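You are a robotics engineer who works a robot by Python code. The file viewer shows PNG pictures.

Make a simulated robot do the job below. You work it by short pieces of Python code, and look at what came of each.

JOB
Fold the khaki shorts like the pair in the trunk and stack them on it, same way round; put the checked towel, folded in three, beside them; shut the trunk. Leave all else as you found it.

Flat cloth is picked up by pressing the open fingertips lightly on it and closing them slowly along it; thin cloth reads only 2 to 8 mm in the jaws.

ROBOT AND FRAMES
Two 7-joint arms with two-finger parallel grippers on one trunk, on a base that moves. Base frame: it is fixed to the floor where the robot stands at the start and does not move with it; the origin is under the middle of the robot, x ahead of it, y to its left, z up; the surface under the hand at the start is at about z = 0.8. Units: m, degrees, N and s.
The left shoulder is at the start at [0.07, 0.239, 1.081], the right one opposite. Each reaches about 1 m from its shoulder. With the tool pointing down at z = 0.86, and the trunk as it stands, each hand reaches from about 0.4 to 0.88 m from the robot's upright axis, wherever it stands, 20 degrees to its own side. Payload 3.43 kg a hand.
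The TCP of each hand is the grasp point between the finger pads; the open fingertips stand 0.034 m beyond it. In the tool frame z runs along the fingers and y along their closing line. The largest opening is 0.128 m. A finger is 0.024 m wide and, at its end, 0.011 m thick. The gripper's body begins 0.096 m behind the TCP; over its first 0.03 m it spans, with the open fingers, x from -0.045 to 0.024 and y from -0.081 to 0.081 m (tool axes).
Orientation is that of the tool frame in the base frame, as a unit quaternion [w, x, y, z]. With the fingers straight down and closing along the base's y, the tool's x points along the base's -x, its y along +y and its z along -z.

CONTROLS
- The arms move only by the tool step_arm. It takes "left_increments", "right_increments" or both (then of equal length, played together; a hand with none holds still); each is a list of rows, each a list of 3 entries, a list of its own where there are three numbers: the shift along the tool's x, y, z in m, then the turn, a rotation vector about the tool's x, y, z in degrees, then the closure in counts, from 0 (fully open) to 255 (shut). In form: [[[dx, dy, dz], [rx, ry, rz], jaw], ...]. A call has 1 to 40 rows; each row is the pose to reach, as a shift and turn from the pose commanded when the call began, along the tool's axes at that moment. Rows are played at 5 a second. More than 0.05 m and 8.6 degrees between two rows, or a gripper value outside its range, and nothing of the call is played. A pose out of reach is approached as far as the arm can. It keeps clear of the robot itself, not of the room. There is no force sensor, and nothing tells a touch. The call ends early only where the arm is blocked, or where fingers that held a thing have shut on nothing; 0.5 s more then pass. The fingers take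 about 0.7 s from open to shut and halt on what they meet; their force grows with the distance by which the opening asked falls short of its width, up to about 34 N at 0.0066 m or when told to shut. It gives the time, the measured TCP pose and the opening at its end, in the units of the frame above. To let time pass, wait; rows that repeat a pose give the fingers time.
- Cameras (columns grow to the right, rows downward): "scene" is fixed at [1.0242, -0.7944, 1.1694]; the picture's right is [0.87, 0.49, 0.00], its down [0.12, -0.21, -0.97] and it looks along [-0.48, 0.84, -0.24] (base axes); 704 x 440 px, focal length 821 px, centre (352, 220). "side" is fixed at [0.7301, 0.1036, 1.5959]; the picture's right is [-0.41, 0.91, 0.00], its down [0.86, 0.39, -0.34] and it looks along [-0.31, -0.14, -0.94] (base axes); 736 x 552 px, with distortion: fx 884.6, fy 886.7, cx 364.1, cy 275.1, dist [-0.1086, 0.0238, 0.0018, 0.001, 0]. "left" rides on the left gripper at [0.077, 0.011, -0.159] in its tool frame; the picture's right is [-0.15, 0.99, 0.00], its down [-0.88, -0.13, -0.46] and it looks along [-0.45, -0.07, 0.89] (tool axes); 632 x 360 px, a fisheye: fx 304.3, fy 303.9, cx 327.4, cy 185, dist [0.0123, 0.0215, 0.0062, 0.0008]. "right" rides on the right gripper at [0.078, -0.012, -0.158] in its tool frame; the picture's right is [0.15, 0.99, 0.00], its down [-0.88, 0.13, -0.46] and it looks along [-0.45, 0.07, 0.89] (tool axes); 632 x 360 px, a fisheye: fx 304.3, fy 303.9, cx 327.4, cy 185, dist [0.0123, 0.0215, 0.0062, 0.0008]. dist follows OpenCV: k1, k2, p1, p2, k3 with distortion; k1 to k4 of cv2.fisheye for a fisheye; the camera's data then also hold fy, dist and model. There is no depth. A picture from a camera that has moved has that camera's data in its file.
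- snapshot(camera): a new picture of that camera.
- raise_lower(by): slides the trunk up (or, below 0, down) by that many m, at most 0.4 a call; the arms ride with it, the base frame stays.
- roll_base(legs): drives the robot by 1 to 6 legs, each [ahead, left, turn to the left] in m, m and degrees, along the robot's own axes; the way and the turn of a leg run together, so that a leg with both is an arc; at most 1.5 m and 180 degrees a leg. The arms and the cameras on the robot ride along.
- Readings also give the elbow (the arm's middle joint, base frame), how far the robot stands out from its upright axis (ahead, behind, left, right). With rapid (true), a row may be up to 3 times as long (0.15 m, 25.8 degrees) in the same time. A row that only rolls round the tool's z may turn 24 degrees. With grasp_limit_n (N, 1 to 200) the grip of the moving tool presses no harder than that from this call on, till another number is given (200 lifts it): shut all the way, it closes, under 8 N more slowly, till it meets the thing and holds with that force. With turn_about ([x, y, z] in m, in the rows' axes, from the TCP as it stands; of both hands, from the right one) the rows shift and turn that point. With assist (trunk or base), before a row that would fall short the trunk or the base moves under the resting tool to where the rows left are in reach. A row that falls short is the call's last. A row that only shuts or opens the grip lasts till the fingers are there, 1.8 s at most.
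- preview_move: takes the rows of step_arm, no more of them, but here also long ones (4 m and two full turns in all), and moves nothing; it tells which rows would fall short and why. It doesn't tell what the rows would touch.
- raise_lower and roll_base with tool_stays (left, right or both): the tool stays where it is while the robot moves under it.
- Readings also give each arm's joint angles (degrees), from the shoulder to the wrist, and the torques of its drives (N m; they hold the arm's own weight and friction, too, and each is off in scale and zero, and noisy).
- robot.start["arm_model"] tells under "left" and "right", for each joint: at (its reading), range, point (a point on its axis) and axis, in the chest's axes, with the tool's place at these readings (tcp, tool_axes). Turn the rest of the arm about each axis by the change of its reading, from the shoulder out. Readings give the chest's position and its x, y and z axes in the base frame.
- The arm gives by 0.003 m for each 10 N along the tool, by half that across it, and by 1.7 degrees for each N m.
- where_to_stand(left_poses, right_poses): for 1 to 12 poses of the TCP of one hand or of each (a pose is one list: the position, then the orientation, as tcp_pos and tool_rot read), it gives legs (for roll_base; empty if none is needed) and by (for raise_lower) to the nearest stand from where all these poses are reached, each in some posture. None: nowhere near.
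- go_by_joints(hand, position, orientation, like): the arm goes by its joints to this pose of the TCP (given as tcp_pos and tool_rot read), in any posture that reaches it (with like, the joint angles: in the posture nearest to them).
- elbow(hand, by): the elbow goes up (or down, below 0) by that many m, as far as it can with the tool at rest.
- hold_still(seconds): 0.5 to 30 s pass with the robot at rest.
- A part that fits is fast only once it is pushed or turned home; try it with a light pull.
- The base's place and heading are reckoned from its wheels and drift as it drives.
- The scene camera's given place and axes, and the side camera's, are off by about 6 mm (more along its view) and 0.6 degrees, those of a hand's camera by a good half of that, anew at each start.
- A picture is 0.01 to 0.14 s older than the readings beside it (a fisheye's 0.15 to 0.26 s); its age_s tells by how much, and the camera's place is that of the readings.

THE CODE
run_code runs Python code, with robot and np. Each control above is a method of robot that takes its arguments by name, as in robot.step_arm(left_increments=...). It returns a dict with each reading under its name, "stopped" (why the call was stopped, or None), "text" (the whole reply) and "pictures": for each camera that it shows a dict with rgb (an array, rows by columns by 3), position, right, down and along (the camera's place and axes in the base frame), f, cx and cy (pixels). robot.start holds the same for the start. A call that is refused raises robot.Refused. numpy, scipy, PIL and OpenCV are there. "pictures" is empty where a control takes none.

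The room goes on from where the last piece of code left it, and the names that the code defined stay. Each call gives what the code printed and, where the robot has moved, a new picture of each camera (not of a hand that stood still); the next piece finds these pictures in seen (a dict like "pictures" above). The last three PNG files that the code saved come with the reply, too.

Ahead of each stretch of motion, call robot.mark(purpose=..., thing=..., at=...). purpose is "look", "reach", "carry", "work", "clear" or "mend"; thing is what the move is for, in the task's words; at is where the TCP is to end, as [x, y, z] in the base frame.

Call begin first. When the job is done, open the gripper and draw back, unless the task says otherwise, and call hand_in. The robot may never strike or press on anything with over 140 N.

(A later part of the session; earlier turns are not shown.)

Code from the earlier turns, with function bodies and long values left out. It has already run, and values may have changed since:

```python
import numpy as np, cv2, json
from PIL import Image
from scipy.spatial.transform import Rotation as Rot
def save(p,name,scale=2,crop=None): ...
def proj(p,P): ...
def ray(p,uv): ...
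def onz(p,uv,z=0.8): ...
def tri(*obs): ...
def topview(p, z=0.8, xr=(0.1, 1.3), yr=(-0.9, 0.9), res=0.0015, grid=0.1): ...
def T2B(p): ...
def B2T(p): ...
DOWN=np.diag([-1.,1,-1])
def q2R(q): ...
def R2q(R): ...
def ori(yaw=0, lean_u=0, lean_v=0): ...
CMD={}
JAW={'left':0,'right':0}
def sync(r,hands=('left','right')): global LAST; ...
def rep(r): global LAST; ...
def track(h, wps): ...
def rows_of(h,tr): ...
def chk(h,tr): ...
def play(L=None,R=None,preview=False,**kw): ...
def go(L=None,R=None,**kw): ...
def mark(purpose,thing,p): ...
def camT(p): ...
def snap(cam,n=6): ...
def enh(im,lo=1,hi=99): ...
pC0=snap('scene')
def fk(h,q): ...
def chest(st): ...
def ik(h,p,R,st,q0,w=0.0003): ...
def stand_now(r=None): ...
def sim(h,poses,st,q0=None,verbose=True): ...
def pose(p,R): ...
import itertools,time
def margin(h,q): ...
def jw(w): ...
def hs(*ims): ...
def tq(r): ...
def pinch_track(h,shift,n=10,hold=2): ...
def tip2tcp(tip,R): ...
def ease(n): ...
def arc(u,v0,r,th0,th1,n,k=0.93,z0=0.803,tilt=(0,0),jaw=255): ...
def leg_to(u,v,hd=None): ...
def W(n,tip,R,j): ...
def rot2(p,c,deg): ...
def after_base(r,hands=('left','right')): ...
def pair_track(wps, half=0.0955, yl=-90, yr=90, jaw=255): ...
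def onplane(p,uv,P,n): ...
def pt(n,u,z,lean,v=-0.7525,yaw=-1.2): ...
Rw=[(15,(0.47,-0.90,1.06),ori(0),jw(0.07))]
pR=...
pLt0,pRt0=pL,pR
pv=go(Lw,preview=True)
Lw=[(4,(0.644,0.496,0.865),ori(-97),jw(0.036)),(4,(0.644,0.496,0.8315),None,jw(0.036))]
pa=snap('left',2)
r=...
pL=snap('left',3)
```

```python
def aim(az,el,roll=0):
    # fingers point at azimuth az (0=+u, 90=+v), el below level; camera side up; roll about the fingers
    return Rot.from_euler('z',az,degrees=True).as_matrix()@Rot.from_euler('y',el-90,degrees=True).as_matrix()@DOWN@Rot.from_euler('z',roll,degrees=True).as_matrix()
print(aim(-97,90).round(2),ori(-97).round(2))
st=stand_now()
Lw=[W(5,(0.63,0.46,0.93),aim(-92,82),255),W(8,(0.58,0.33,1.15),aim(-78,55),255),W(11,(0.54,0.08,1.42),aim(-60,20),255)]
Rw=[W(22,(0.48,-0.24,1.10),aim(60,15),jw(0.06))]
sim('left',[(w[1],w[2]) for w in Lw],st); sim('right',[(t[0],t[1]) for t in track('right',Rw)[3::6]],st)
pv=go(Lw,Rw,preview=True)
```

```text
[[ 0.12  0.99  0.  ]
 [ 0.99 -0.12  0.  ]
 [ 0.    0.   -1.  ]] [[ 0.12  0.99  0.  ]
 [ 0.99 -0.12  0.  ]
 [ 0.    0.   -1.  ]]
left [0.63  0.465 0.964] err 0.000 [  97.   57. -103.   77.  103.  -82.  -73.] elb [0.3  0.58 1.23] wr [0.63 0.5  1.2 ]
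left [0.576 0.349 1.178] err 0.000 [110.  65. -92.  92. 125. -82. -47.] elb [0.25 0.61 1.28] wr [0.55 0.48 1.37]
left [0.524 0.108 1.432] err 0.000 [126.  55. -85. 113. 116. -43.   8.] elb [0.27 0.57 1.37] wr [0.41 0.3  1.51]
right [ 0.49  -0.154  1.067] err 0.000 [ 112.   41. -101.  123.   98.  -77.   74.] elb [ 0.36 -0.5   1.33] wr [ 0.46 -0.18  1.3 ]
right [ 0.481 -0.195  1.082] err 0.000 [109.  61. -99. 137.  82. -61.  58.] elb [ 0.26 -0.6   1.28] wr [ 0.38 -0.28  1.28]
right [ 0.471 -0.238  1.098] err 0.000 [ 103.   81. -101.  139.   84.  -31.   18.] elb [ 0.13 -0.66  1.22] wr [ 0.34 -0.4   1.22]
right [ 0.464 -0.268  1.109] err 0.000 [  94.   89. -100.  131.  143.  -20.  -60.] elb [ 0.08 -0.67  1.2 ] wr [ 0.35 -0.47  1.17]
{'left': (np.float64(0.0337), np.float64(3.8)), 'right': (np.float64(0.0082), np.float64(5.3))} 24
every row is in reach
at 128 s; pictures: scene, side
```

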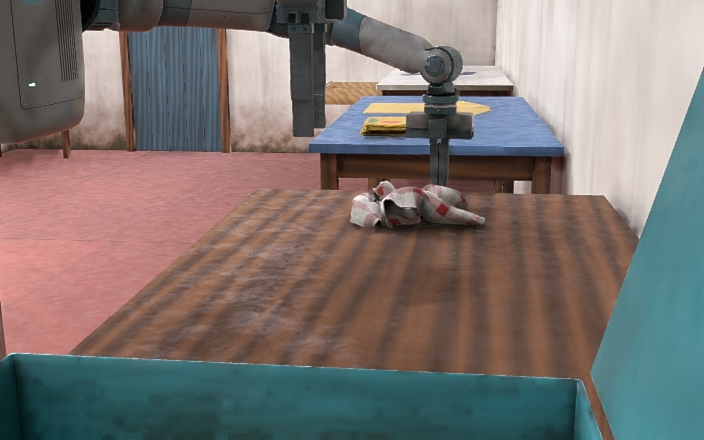

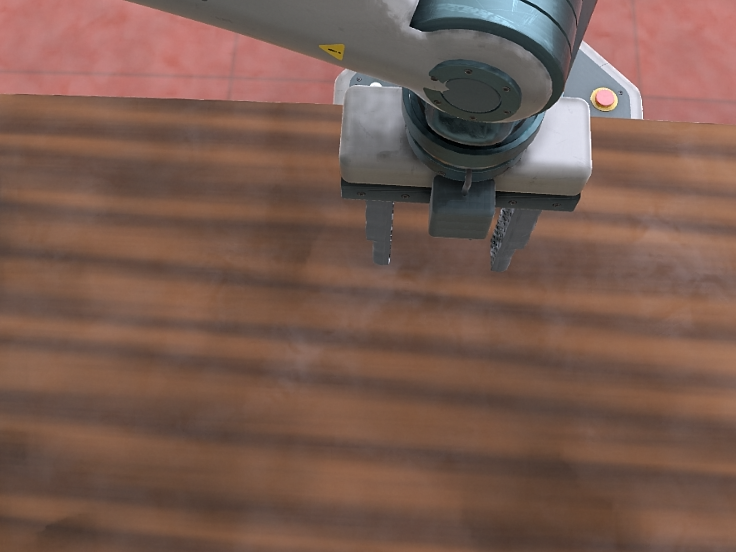

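```python
Rw=[W(22,(0.49,-0.20,1.25),aim(70,22),jw(0.06))]
o=sim('right',[(t[0],t[1]) for t in track('right',Rw)[3::6]],st)
pv=go(Lw,Rw,preview=True)
if 'every row' in pv['text'] and max(x[0][5] for x in o)<-28:
    mark('work','checked towel, lift and let it hang out',Lw[-1][1])
    r=go(Lw,Rw)
    robot.hold_still(seconds=1.0)
    pR=snap('right',3); pC=snap('scene',2); pS=snap('side',2); pL=snap('left',2)
    save(pR,'r.png',3,(160,0,500,270)); save(pC,'c.png',3,(230,0,560,330))
```

```text
right [ 0.492 -0.149  1.087] err 0.000 [ 113.   40. -100.  121.  102.  -78.   71.] elb [ 0.36 -0.5   1.33] wr [ 0.46 -0.17  1.32]
right [ 0.488 -0.178  1.15 ] err 0.000 [114.  56. -92. 129.  98. -67.  48.] elb [ 0.28 -0.58  1.31] wr [ 0.41 -0.27  1.35]
right [ 0.483 -0.208  1.217] err 0.000 [108.  71. -83. 128. 111. -51.   8.] elb [ 0.2  -0.64  1.26] wr [ 0.39 -0.37  1.36]
right [ 0.479 -0.23   1.263] err 0.000 [ 99.  76. -74. 121. 133. -46. -29.] elb [ 0.17 -0.65  1.23] wr [ 0.4  -0.44  1.35]
{'left': (np.float64(0.0337), np.float64(3.8)), 'right': (np.float64(0.0127), np.float64(5.4))} 24
every row is in reach
clock: 129.1
left_tcp_pos: [0.4139, 0.6808, 0.9163]
left_tool_rot: [0.035, 0.586, 0.809, -0.026]
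left_width: 0.0
left_joint angles: [92.6, 56.7, -102.2, 76.1, 98.6, -79.2, -75.1]
left_joint torques: [24.3, -1.01, 8.76, -1.05, 0.17, -0.05, -0.14]
left_elbow: [0.073, 0.651, 1.208]
right_tcp_pos: [0.5125, 0.047, 1.0806]
right_tool_rot: [0.045, -0.234, 0.97, 0.044]
right_width: 0.0698
right_joint angles: [113.2, 39.2, -100.3, 120.5, 102.6, -79.7, 73.8]
right_joint torques: [22.13, -2.2, 7.81, -4.22, 0.2, -0.03, -0.23]
right_elbow: [0.521, -0.318, 1.336]
left joints allow a turn about the tool's z of: [90.0, -250.0]
right joints allow a turn about the tool's z of: [100.0, -240.0]
trunk travel left (down, up): [-0.683, 0.257]
robot x, y, heading: [-0.0247, -0.011, 21.2]
stands out: [0.73, 0.3, 0.66, 0.56]
chest position: [-0.0203, -0.0073, 1.202]
chest axes: [[0.9309, 0.3651, -0.0044], [-0.3652, 0.9309, -0.0011], [0.0037, 0.0026, 1.0]]
stopped in row 4 (left hand): the held thing left the tool; the commanded pose is now the measured one
t 129.1 stopped stopped in row 4 (left hand): the held thing left the tool; the commanded pose is now the measured one base [-0.0247, -0.011, 21.2] chest z 1.202
  left uvz [0.6363 0.4795 0.9163] err [ 0.1123  0.3718 -0.5153] 72.3 deg w 0.0 q [92.6, 56.7, -102.2, 76.1, 98.6, -79.2, -75.1] elb [0.31 0.58 1.21]
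  right uvz [ 0.4936 -0.1458  1.0806] err [ 0.0143  0.0838 -0.1821] 85.4 deg w 0.0698 q [113.2, 39.2, -100.3, 120.5, 102.6, -79.7, 73.8] elb [ 0.37 -0.49  1.34]
at 130 s; pictures: scene, right, left, side, r.png, c.png
```

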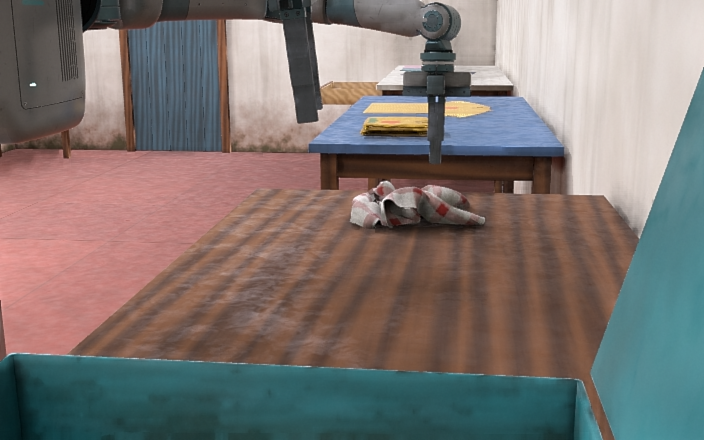

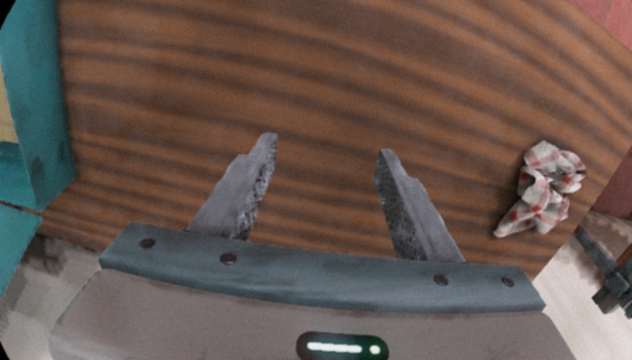

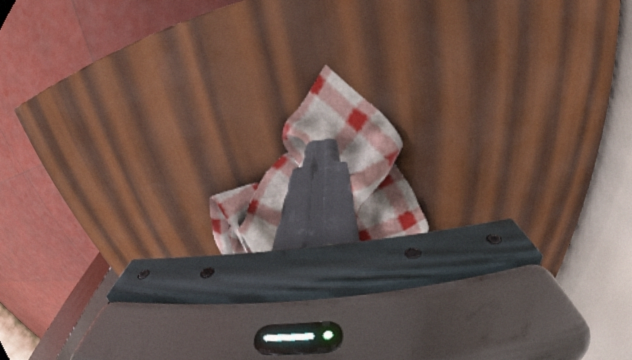

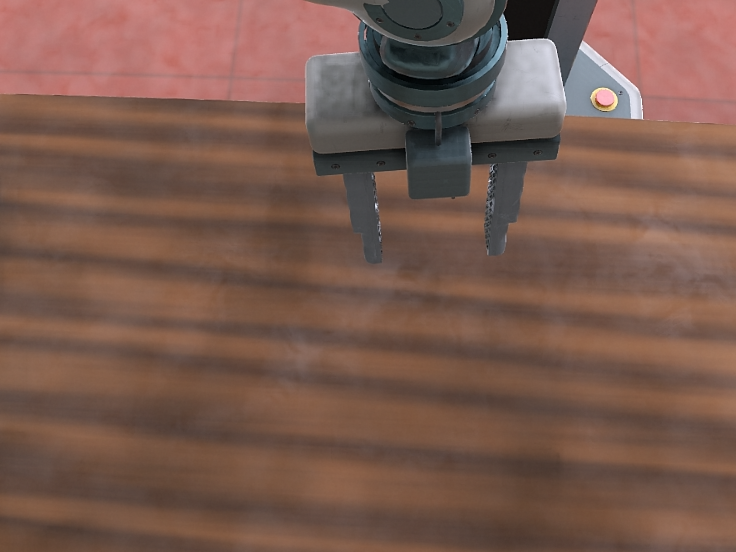

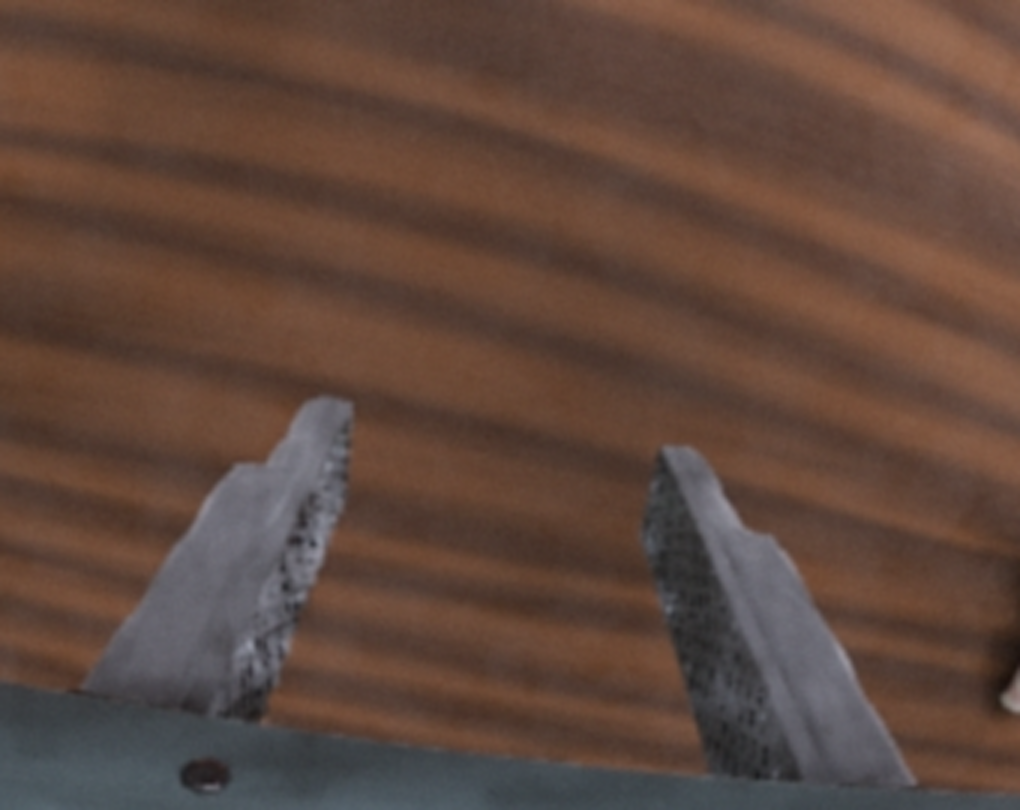

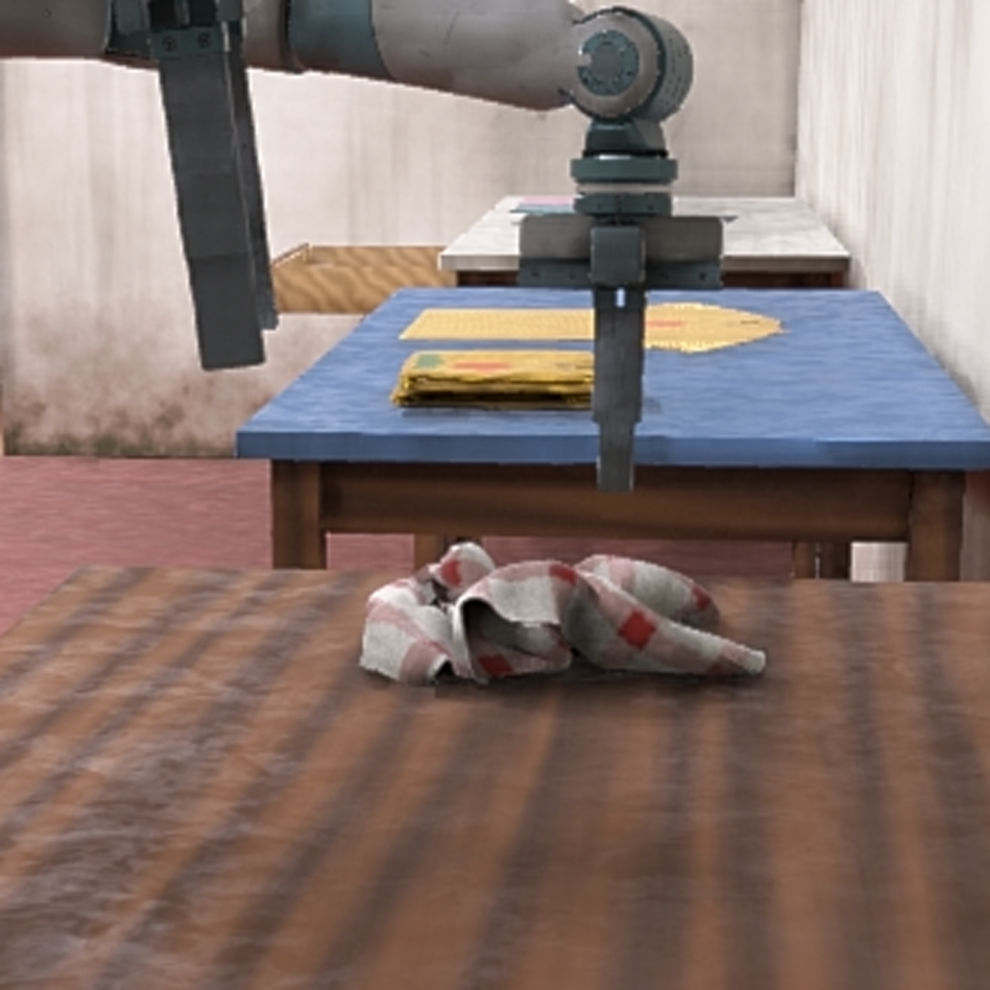

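```python
pL=snap('left',5)
Image.fromarray(topview(pL,0.803,(0.55,0.75),(0.38,0.58),0.0003,0.02)).save('s.png')
print(onz(pL,(325.5,64.5),0.802))
```

```text
[0.6458 0.526  0.802 ]
at 130 s; pictures: s.png
```

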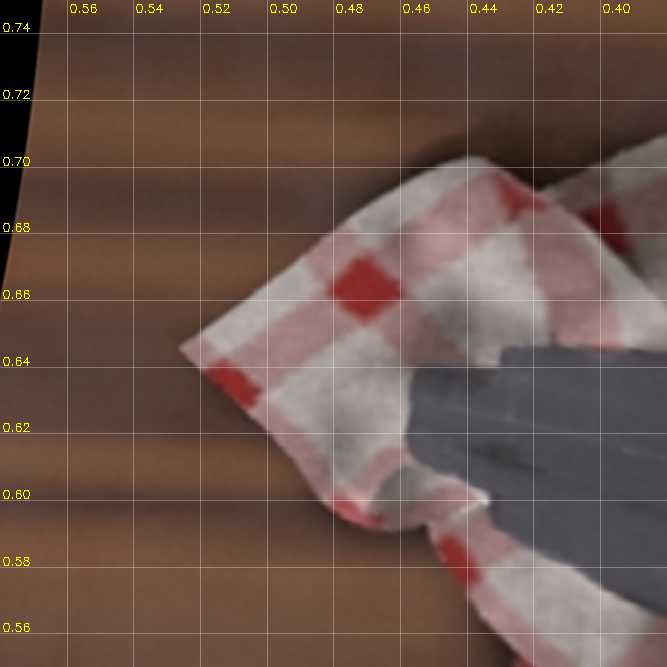

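```python
JAW['left']=255; JAW['right']=jw(0.0698)
Lw=[(4,(0.641,0.482,0.885),ori(-94),jw(0.058)),(4,(0.641,0.482,0.8318),None,None)]
mark('mend','checked towel, corner',Lw[-1][1])
r=go(Lw); tq(r)
pa=snap('left',1)
r=play(pinch_track('left',(0,0,0),n=12))
pb=snap('left',1)
mark('work','checked towel, lift and let it hang out',(0.635,0.47,0.90))
r=go([W(7,(0.636,0.468,0.87),aim(-93,86),255)])
pL=snap('left',1)
save(hs(pa['rgb'][60:260,220:440],pb['rgb'][60:260,220:440],pL['rgb'][60:260,220:440]),'l.png',2.5)
```

```text
t 132.4 stopped None base [-0.0247, -0.011, 21.2] chest z 1.2027
  left uvz [0.641  0.4816 0.8357] err [ 0.     -0.0004  0.0039] 0.2 deg w 0.0585 q [86.1, 53.6, -104.7, 73.9, 92.7, -71.9, -73.8] elb [0.32 0.56 1.18]
  right uvz [ 0.4928 -0.1466  1.081 ] err [-0.0007 -0.0008  0.0004] 0.0 deg w 0.0698 q [113.2, 39.2, -100.4, 120.4, 102.6, -79.7, 73.8] elb [ 0.37 -0.49  1.34]
   tq [21.17, 0.01, 6.62, -0.43, 0.26, 0.21, -0.16] [21.35, -2.3, 7.91, -4.05, 0.09, 0.1, -0.39]
t 140.9 stopped None base [-0.0247, -0.011, 21.2] chest z 1.2026
  left uvz [0.6411 0.4808 0.8359] err [ 0.0001 -0.0012  0.0041] 0.3 deg w 0.0078 q [86.0, 53.5, -104.5, 73.9, 92.6, -72.0, -73.4] elb [0.33 0.56 1.18]
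  right uvz [ 0.4929 -0.1467  1.0811] err [-0.0007 -0.0009  0.0005] 0.0 deg w 0.0698 q [113.2, 39.2, -100.4, 120.4, 102.6, -79.7, 73.7] elb [ 0.37 -0.49  1.34]
t 142.8 stopped None base [-0.0247, -0.011, 21.2] chest z 1.201
  left uvz [0.6356 0.4704 0.9045] err [-0.0005  0.0001  0.0006] 0.1 deg w 0.0066 q [92.2, 56.2, -103.1, 77.6, 97.4, -77.7, -72.5] elb [0.31 0.58 1.2 ]
  right uvz [ 0.4932 -0.1462  1.0812] err [-0.0004 -0.0004  0.0006] 0.0 deg w 0.0698 q [113.4, 39.2, -100.3, 120.4, 102.8, -79.8, 73.7] elb [ 0.37 -0.49  1.34]
at 143 s; pictures: scene, left, side, l.png
```

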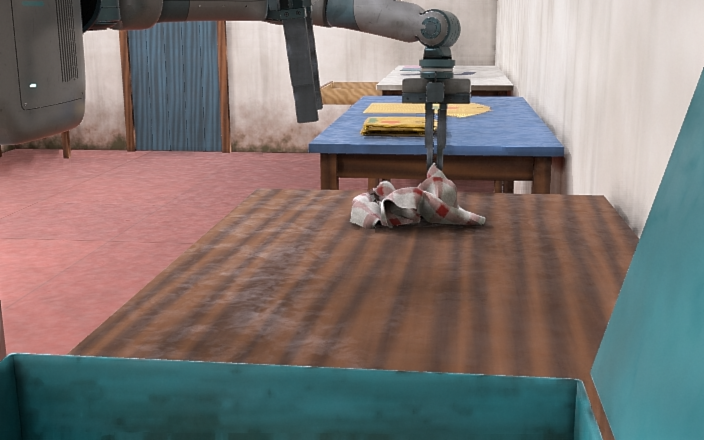

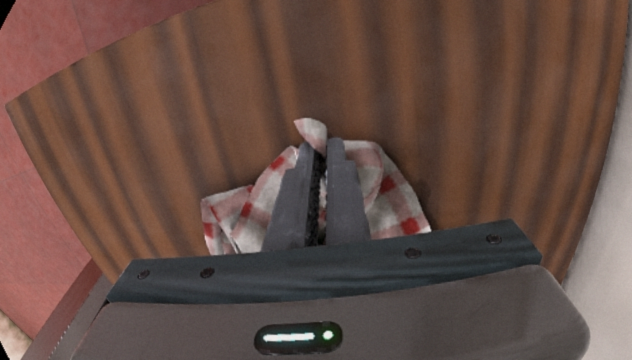

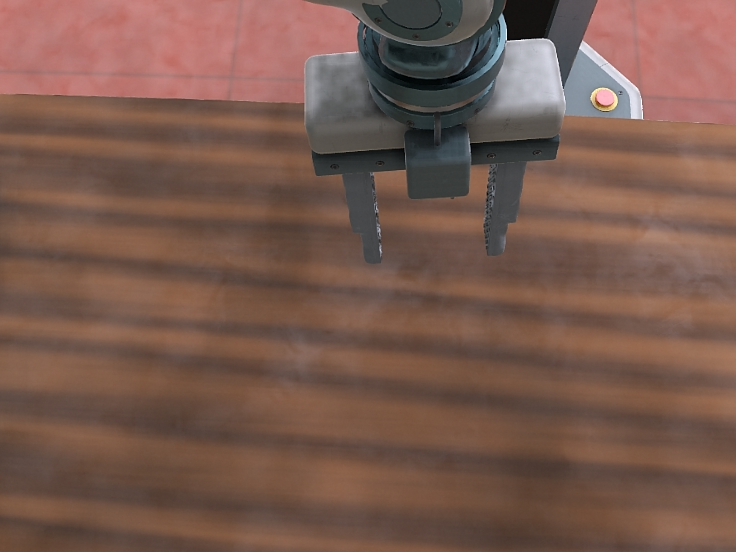

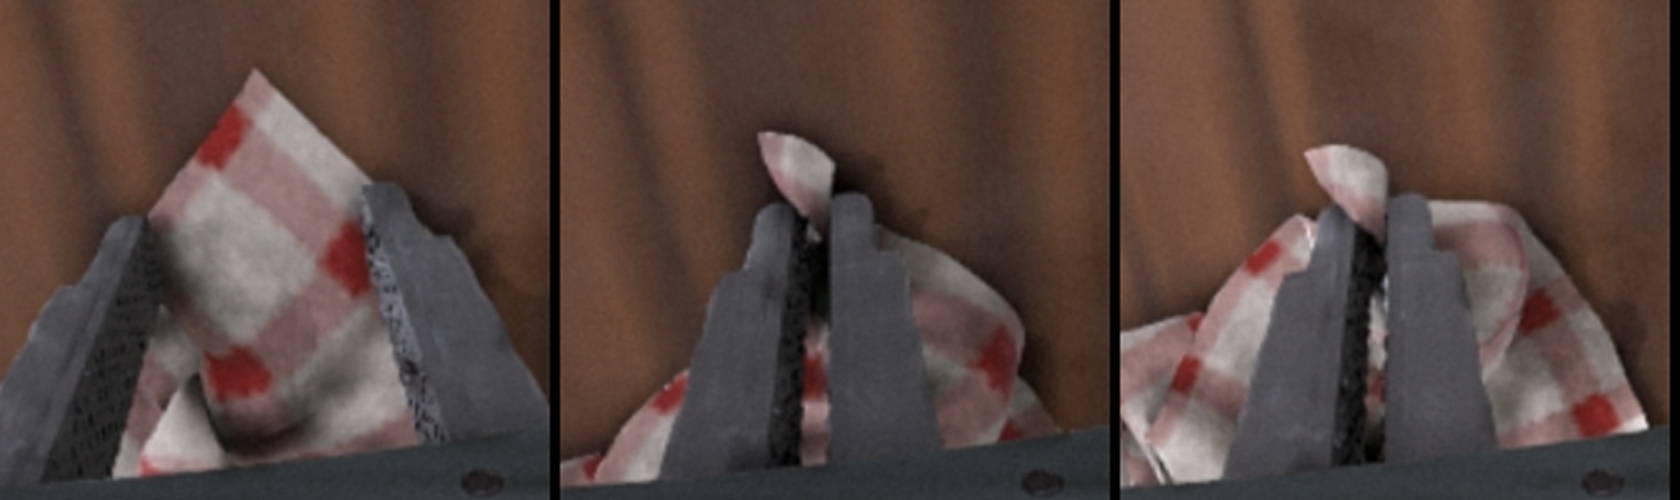

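```python
Lw=[W(12,(0.58,0.36,1.15),aim(-78,55),255),W(13,(0.54,0.10,1.42),aim(-60,20),255)]
Rw=[W(24,(0.49,-0.20,1.25),aim(70,22),jw(0.06))]
pv=go(Lw,Rw,preview=True)
if 'every row' in pv['text']:
    mark('work','checked towel, lift and let it hang out',Lw[-1][1])
    r=go(Lw,Rw)
    pR=snap('right',3); pC=snap('scene',2); pS=snap('side',2); pL=snap('left',2)
    save(pR,'r.png',3,(160,0,500,270)); save(pC,'c.png',3,(230,0,560,330))
```

```text
{'left': (np.float64(0.0311), np.float64(3.0)), 'right': (np.float64(0.0105), np.float64(4.4))} 25
every row is in reach
t 149.2 stopped None base [-0.0247, -0.011, 21.2] chest z 1.2017
  left uvz [0.5236 0.1266 1.4307] err [-0.0004 -0.0011 -0.0009] 0.3 deg w 0.0039 q [125.0, 56.7, -82.6, 112.3, 118.0, -44.9, 5.9] elb [0.26 0.58 1.36]
  right uvz [ 0.4787 -0.2308  1.2629] err [-0.0005 -0.0011  0.0002] 0.4 deg w 0.0608 q [100.9, 76.5, -76.0, 122.2, 133.6, -46.3, -28.4] elb [ 0.17 -0.65  1.24]
at 151 s; pictures: scene, right, left, side, r.png, c.png
```

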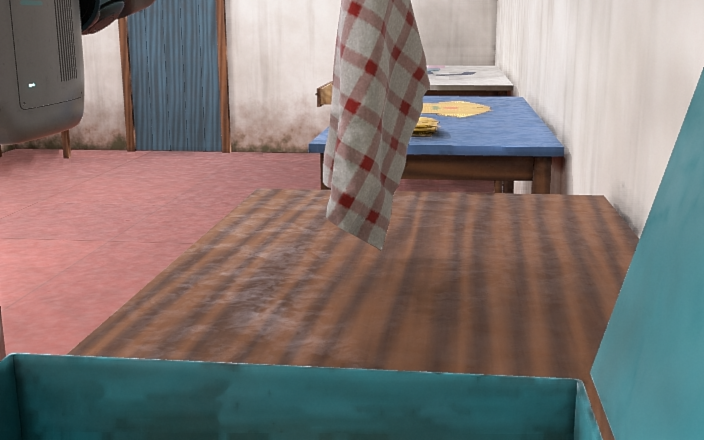

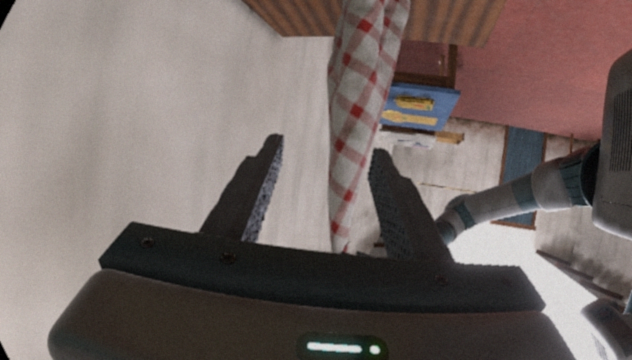

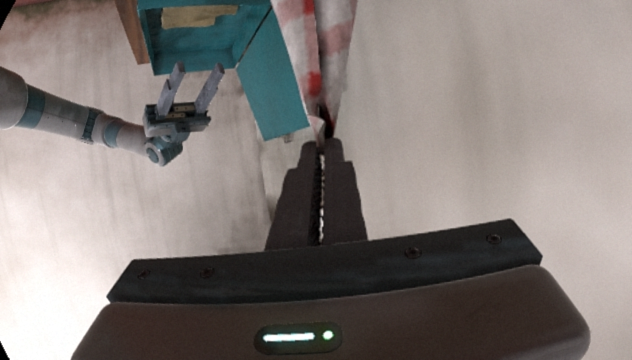

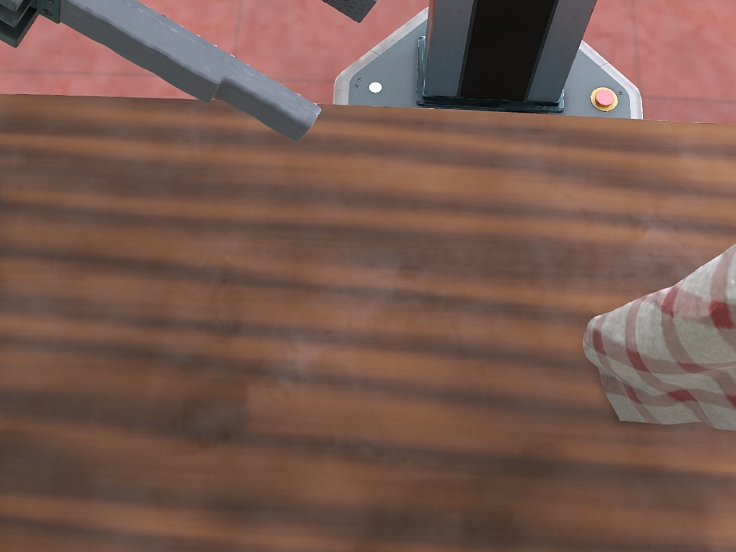

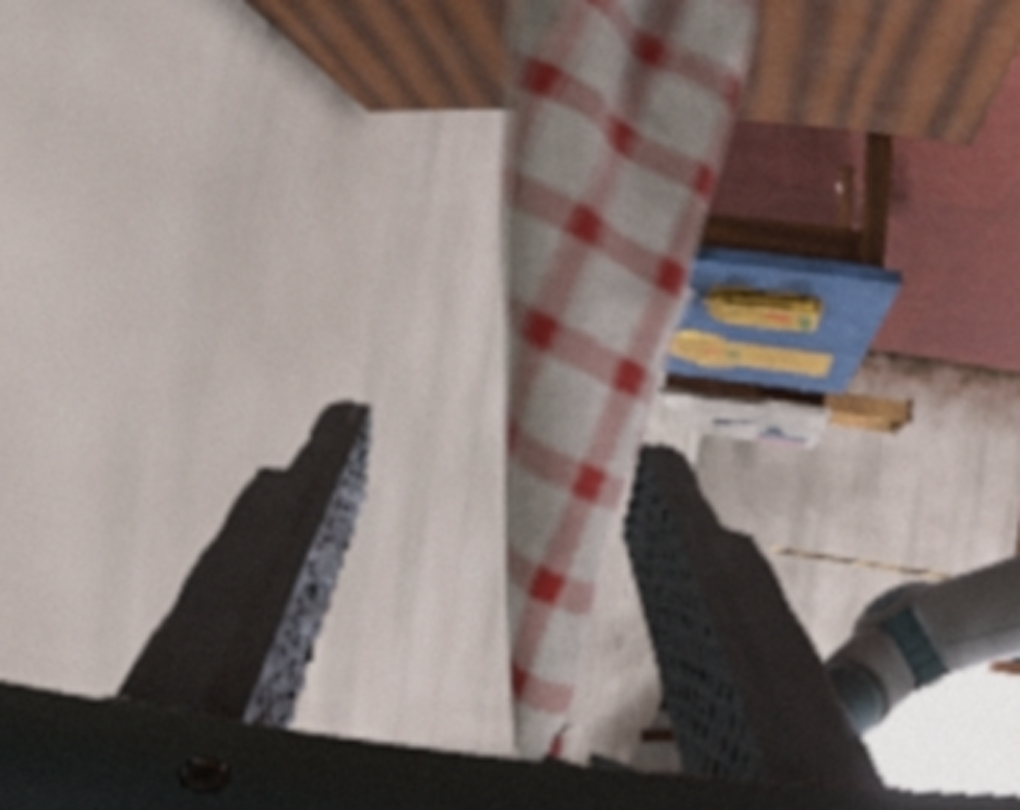

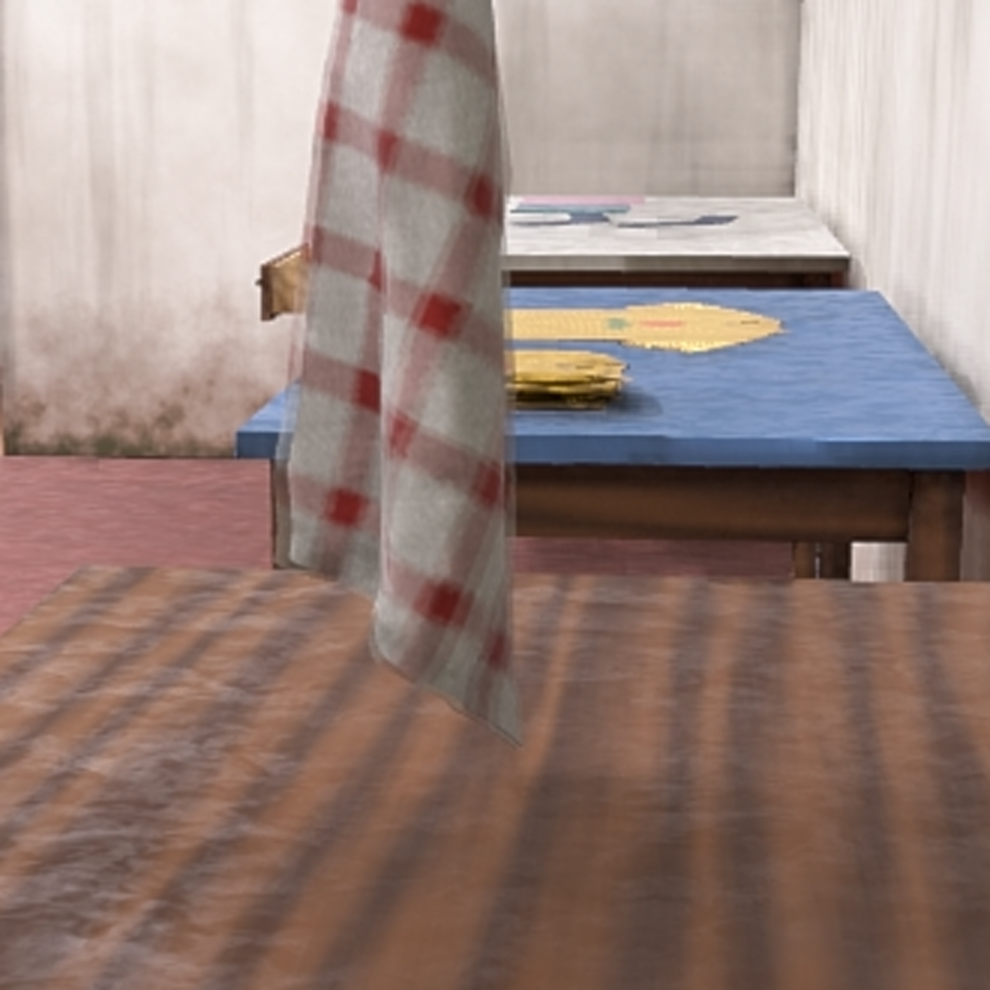

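```python
r=robot.hold_still(seconds=4); rep(r)
pR=snap('right',1); pC=snap('scene',1); pS=snap('side',1); pL=snap('left',1)
save(hs(pR['rgb'][0:270,260:450][::-1,::-1],pL['rgb'][0:270,220:420][::-1,::-1]),'r.png',4); save(pC,'c.png',3.5,(290,0,470,280)); save(pS,'s.png',3,(540,200,736,480))
```

```text
t 158.8 stopped None base [-0.0247, -0.011, 21.2] chest z 1.2017
  left uvz [0.5237 0.1265 1.4307] err [-0.0003 -0.0011 -0.0009] 0.3 deg w 0.0039 q [125.0, 56.7, -82.6, 112.3, 118.0, -44.9, 5.9] elb [0.26 0.58 1.36]
  right uvz [ 0.4789 -0.2304  1.263 ] err [-0.0004 -0.0008  0.0003] 0.4 deg w 0.0608 q [100.9, 76.5, -76.0, 122.2, 133.6, -46.2, -28.4] elb [ 0.17 -0.65  1.24]
at 159 s; pictures: scene, side, r.png, c.png, s.png
```

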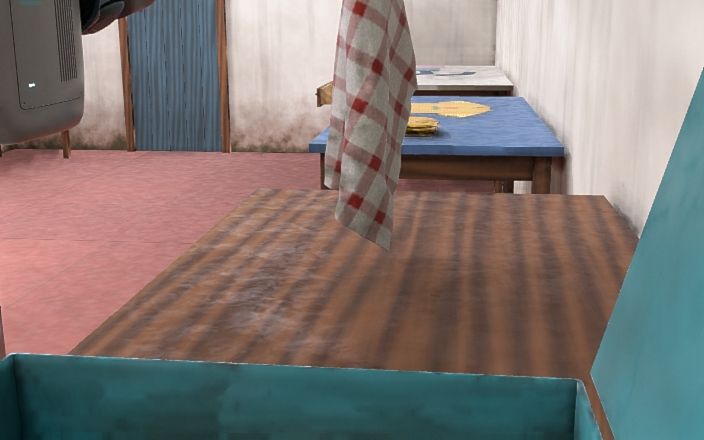

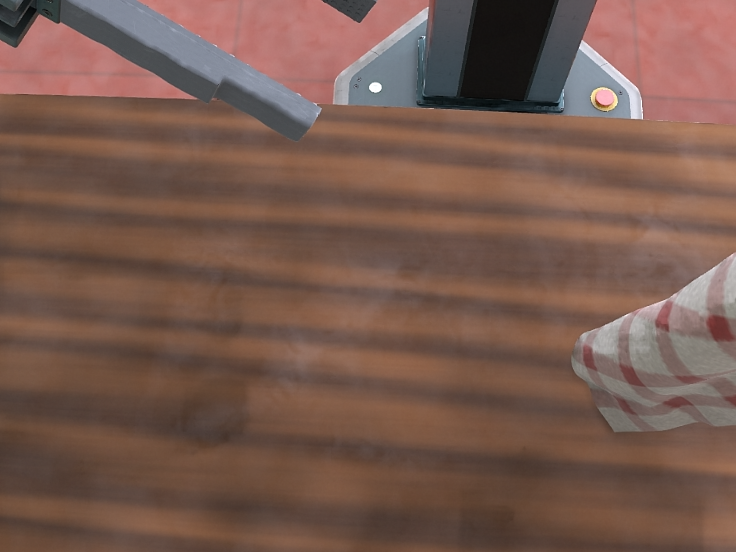

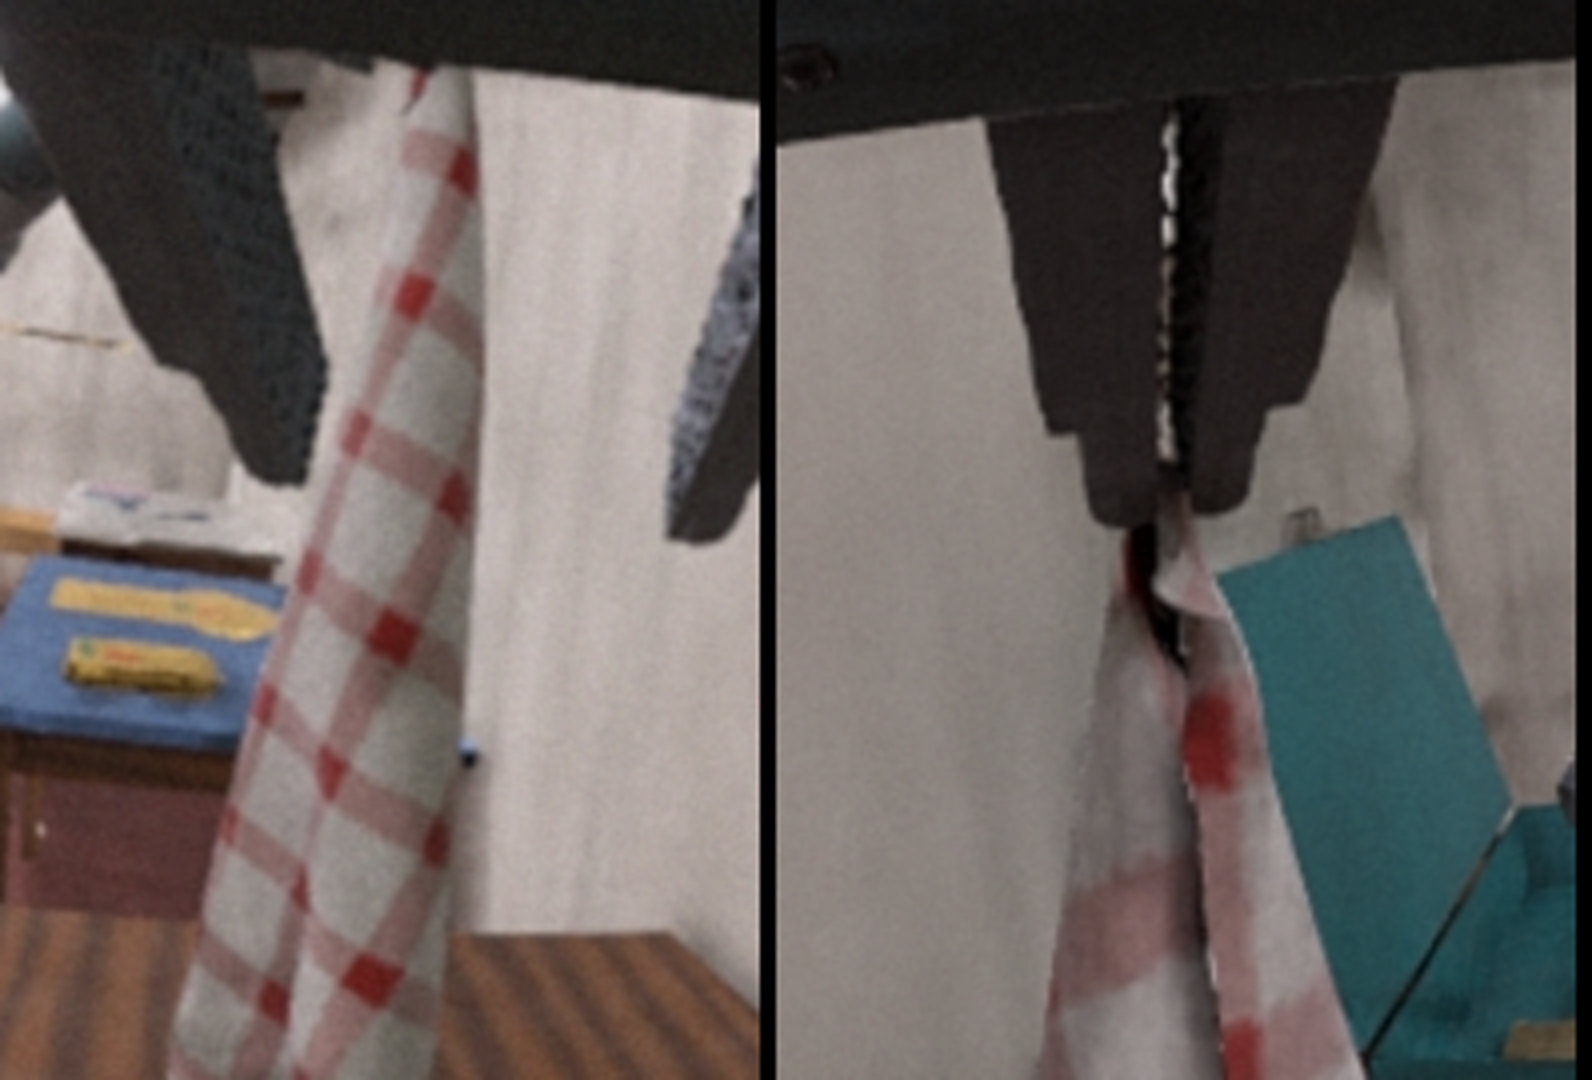

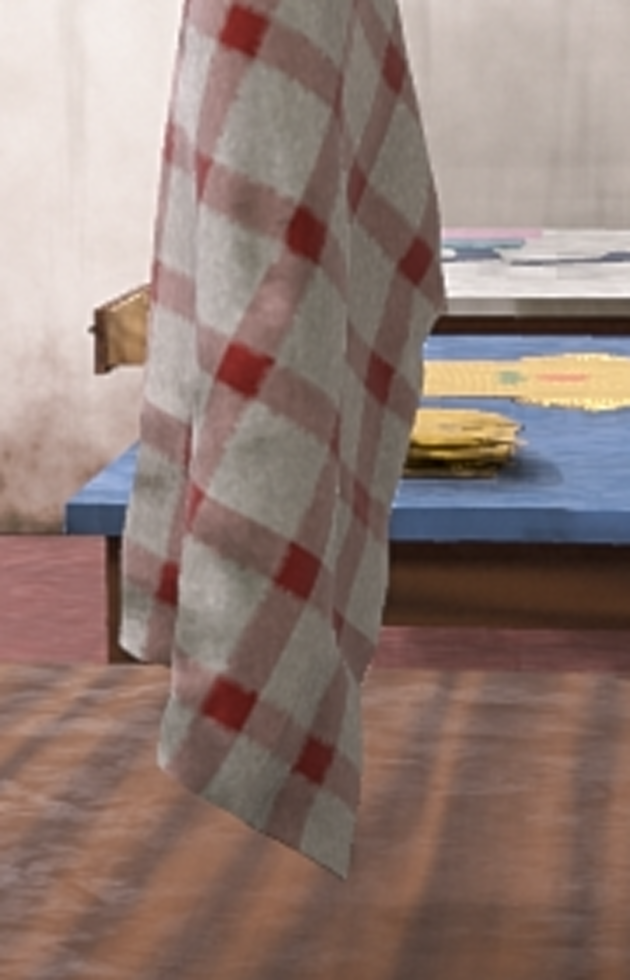

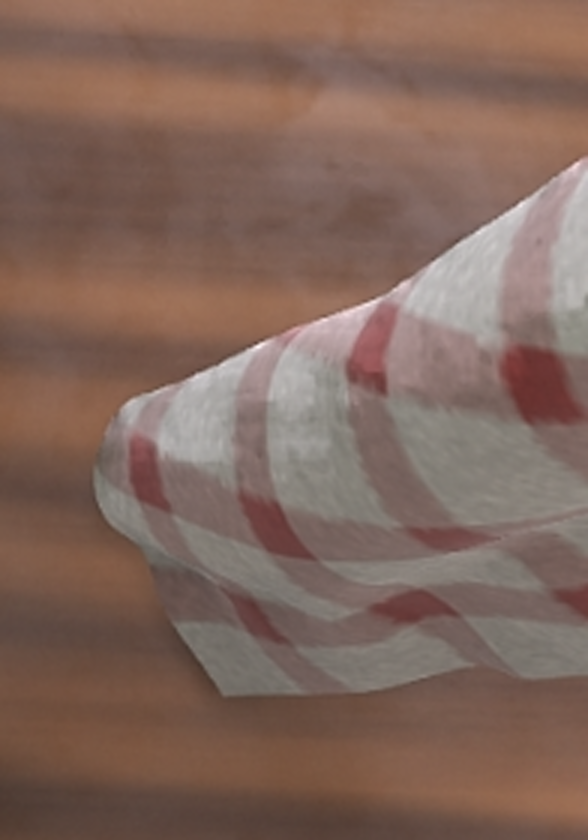

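```python
st=stand_now(); st3=(st[0],st[1],st[2],1.42)
LPs=[(CMD['left'][0],CMD['left'][1])]+[(tip2tcp(t,R),R) for t,R in [((0.51,0.07,1.42),aim(-85,55)),((0.475,0.03,1.415),aim(-125,80)),((0.45,0.0,1.41),aim(-178,90))]]
sim('left',LPs,st3)
RPs=[(CMD['right'][0],CMD['right'][1])]+[(tip2tcp(t,R),R) for t,R in [((0.54,-0.22,1.17),aim(92,22)),((0.565,-0.22,1.10),aim(112,20)),((0.49,-0.06,1.05),aim(118,15))]]
sim('right',RPs,st3)
ims=[]
for i in range(6):
    ims.append(robot.snapshot(camera='scene')['pictures']['scene']['rgb'][0:270,300:450]); time.sleep(0.2)
save(hs(*ims),'c.png',2)
```

```text
left [0.524 0.128 1.432] err 0.000 [106.  66. -93. 130.  90. -25.  13.] elb [0.25 0.61 1.48] wr [0.41 0.32 1.51]
left [0.508 0.089 1.448] err 0.000 [113.  45. -86. 109. 123. -70. -18.] elb [0.35 0.51 1.55] wr [0.5  0.22 1.64]
left [0.478 0.035 1.448] err 0.000 [117.  25. -86.  99. 124. -94. -46.] elb [0.4  0.38 1.61] wr [0.5  0.07 1.68]
left [0.45  0.    1.444] err 0.000 [ 115.   17.  -80.  102.  117. -101.  -88.] elb [0.42 0.33 1.6 ] wr [ 0.45 -0.    1.68]
right [ 0.479 -0.23   1.263] err 0.000 [ 75.  78. -85. 125. 135. -28. -59.] elb [ 0.15 -0.66  1.39] wr [ 0.4  -0.44  1.35]
right [ 0.541 -0.252  1.183] err 0.000 [ 66.  62. -80.  93. 149. -60. -89.] elb [ 0.25 -0.61  1.34] wr [ 0.55 -0.47  1.27]
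right [ 0.577 -0.25   1.112] err 0.000 [  66.   44.  -82.   61.  148.  -89. -107.] elb [ 0.34 -0.52  1.29] wr [ 0.66 -0.46  1.19]
right [ 0.505 -0.089  1.059] err 0.000 [  58.   36.  -83.   75.  147.  -74. -105.] elb [ 0.35 -0.47  1.23] wr [ 0.61 -0.29  1.12]
at 159 s; pictures: c.png
```

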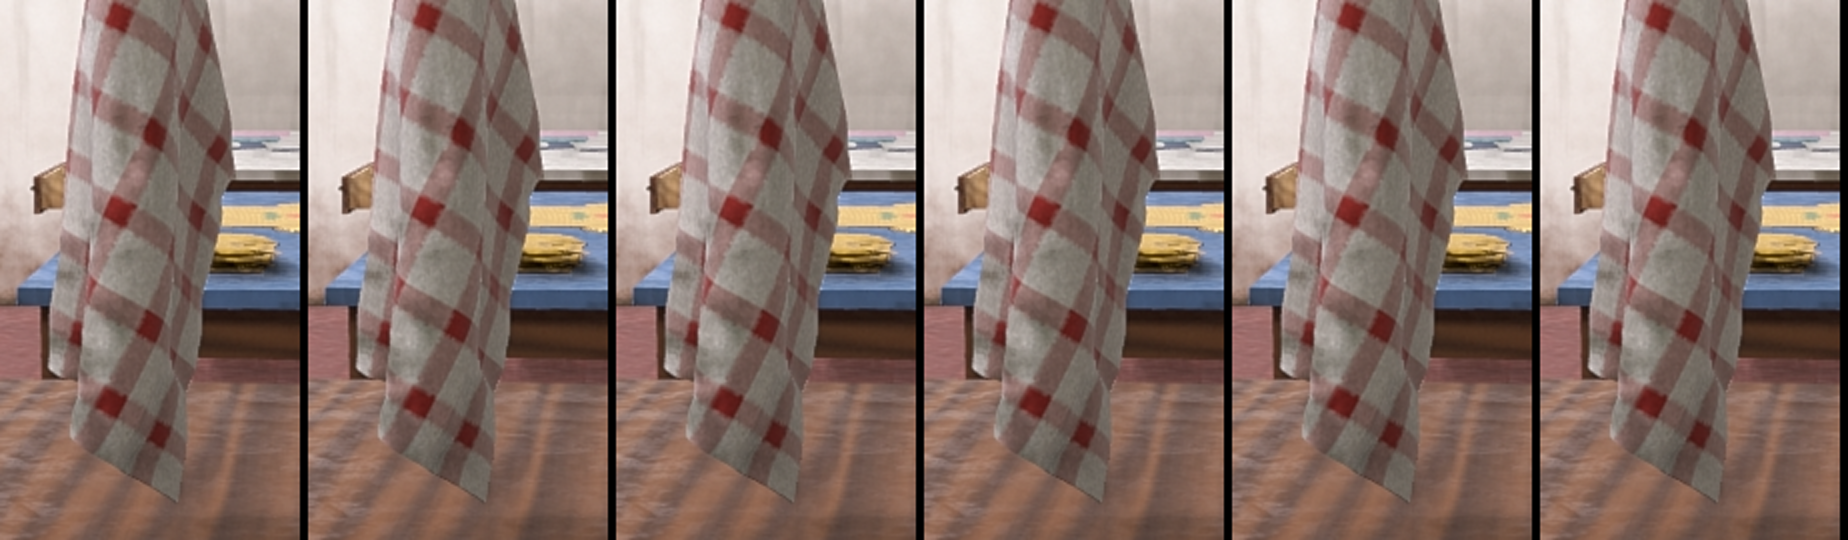

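```python
mark('work','checked towel, turn its corner to the right hand',(0.45,0.0,1.444))
r=robot.raise_lower(by=0.21,tool_stays='both'); after_base(r)
Lw=[W(9,(0.51,0.07,1.42),aim(-85,55),255),W(9,(0.475,0.03,1.415),aim(-125,80),255),W(11,(0.45,0.0,1.405),aim(-175,90),255)]
Rw=[W(12,(0.52,-0.23,1.18),aim(88,22),jw(0.06)),W(14,(0.545,-0.23,1.10),aim(105,18),jw(0.06))]
pv=go(Lw,Rw,preview=True)
if 'every row' in pv['text']:
    r=go(Lw,Rw)
```

```text
t 162.6 stopped None base [-0.0247, -0.011, 21.2] chest z 1.4112
  left uvz [0.5234 0.1268 1.4305] err [0. 0. 0.] 0.0 deg w 0.0039 q [109.6, 65.2, -94.9, 130.8, 91.6, -25.1, 13.7] elb [0.24 0.61 1.48]
  right uvz [ 0.4791 -0.23    1.2617] err [0. 0. 0.] 0.0 deg w 0.0608 q [75.9, 79.6, -84.7, 126.3, 134.0, -27.8, -56.9] elb [ 0.15 -0.66  1.39]
{'left': (np.float64(0.0077), np.float64(5.2)), 'right': (np.float64(0.0078), np.float64(1.5))} 29
every row is in reach
t 169.7 stopped None base [-0.0247, -0.011, 21.2] chest z 1.4125
  left uvz [ 0.4507 -0.0004  1.4392] err [ 0.0007 -0.0004  0.0002] 0.3 deg w 0.0039 q [117.8, 17.2, -82.6, 102.6, 119.4, -98.4, -85.2] elb [0.41 0.33 1.61]
  right uvz [ 0.5538 -0.2615  1.1118] err [ 0.0004 -0.0002  0.0013] 0.3 deg w 0.0608 q [59.4, 52.2, -74.2, 73.8, 148.3, -80.9, -101.6] elb [ 0.29 -0.56  1.27]
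at 170 s; pictures: scene, right, left, side
```

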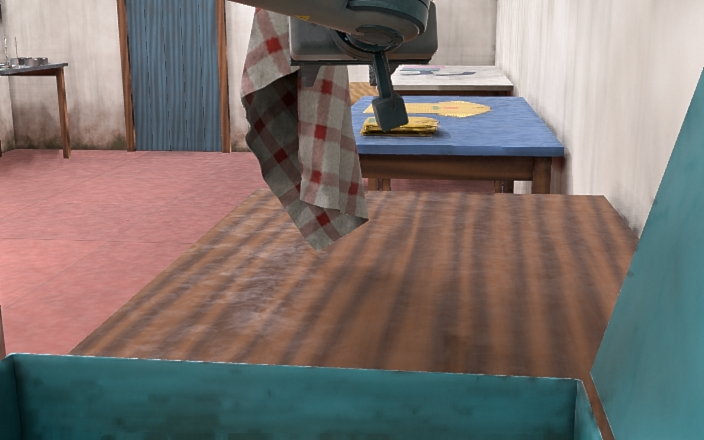

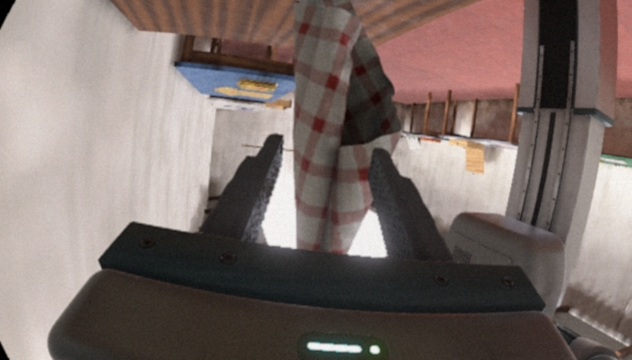

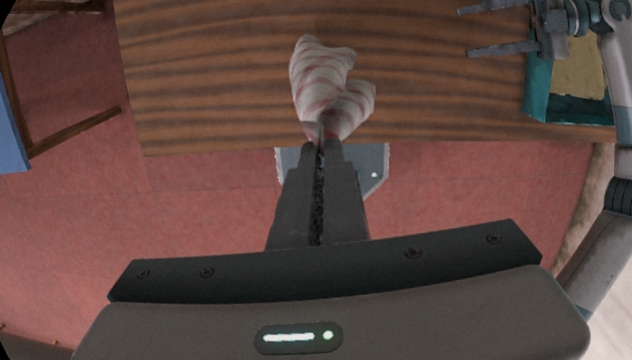

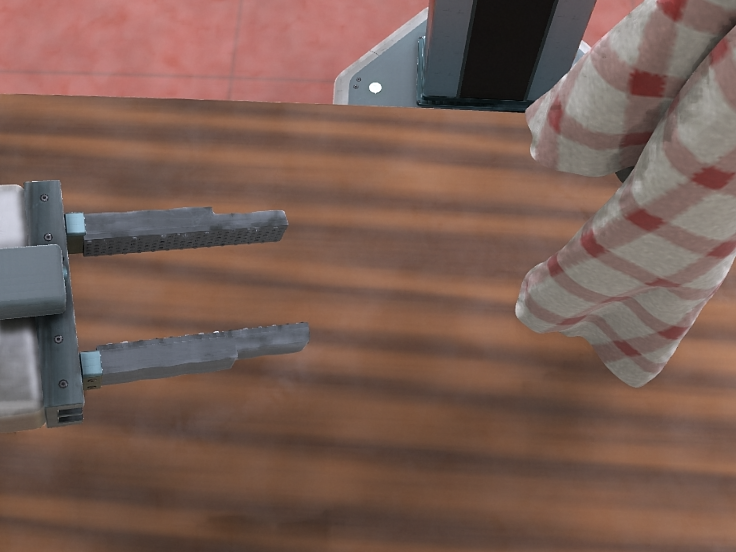

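```python
r=robot.hold_still(seconds=3); rep(r)
pR=snap('right',4); pC=snap('scene',3); pS=snap('side',3); pL=snap('left',3)
def gam(im,g=0.7): return (255*(enh(im,0.5,99.5)/255.)**g).astype(np.uint8)
save(gam(pR['rgb'][0:260,270:430][::-1,::-1]),'r.png',4); save(gam(pC['rgb'][0:270,220:400]),'c.png',4); save(hs(gam(pS['rgb'][0:400,500:736]),cv2.resize(gam(pL['rgb'][20:153,270:400]),None,fx=3,fy=3,interpolation=cv2.INTER_CUBIC)),'s.png',2.4)
```

```text
t 176.7 stopped None base [-0.0247, -0.011, 21.2] chest z 1.4125
  left uvz [ 0.4507 -0.0005  1.4391] err [ 0.0007 -0.0005  0.0001] 0.2 deg w 0.0039 q [117.8, 17.2, -82.6, 102.6, 119.4, -98.4, -85.2] elb [0.41 0.33 1.61]
  right uvz [ 0.5539 -0.2611  1.1116] err [0.0005 0.0001 0.0011] 0.3 deg w 0.0608 q [59.4, 52.2, -74.1, 73.8, 148.3, -80.9, -101.6] elb [ 0.29 -0.56  1.27]
at 177 s; pictures: scene, side, r.png, c.png, s.png
```

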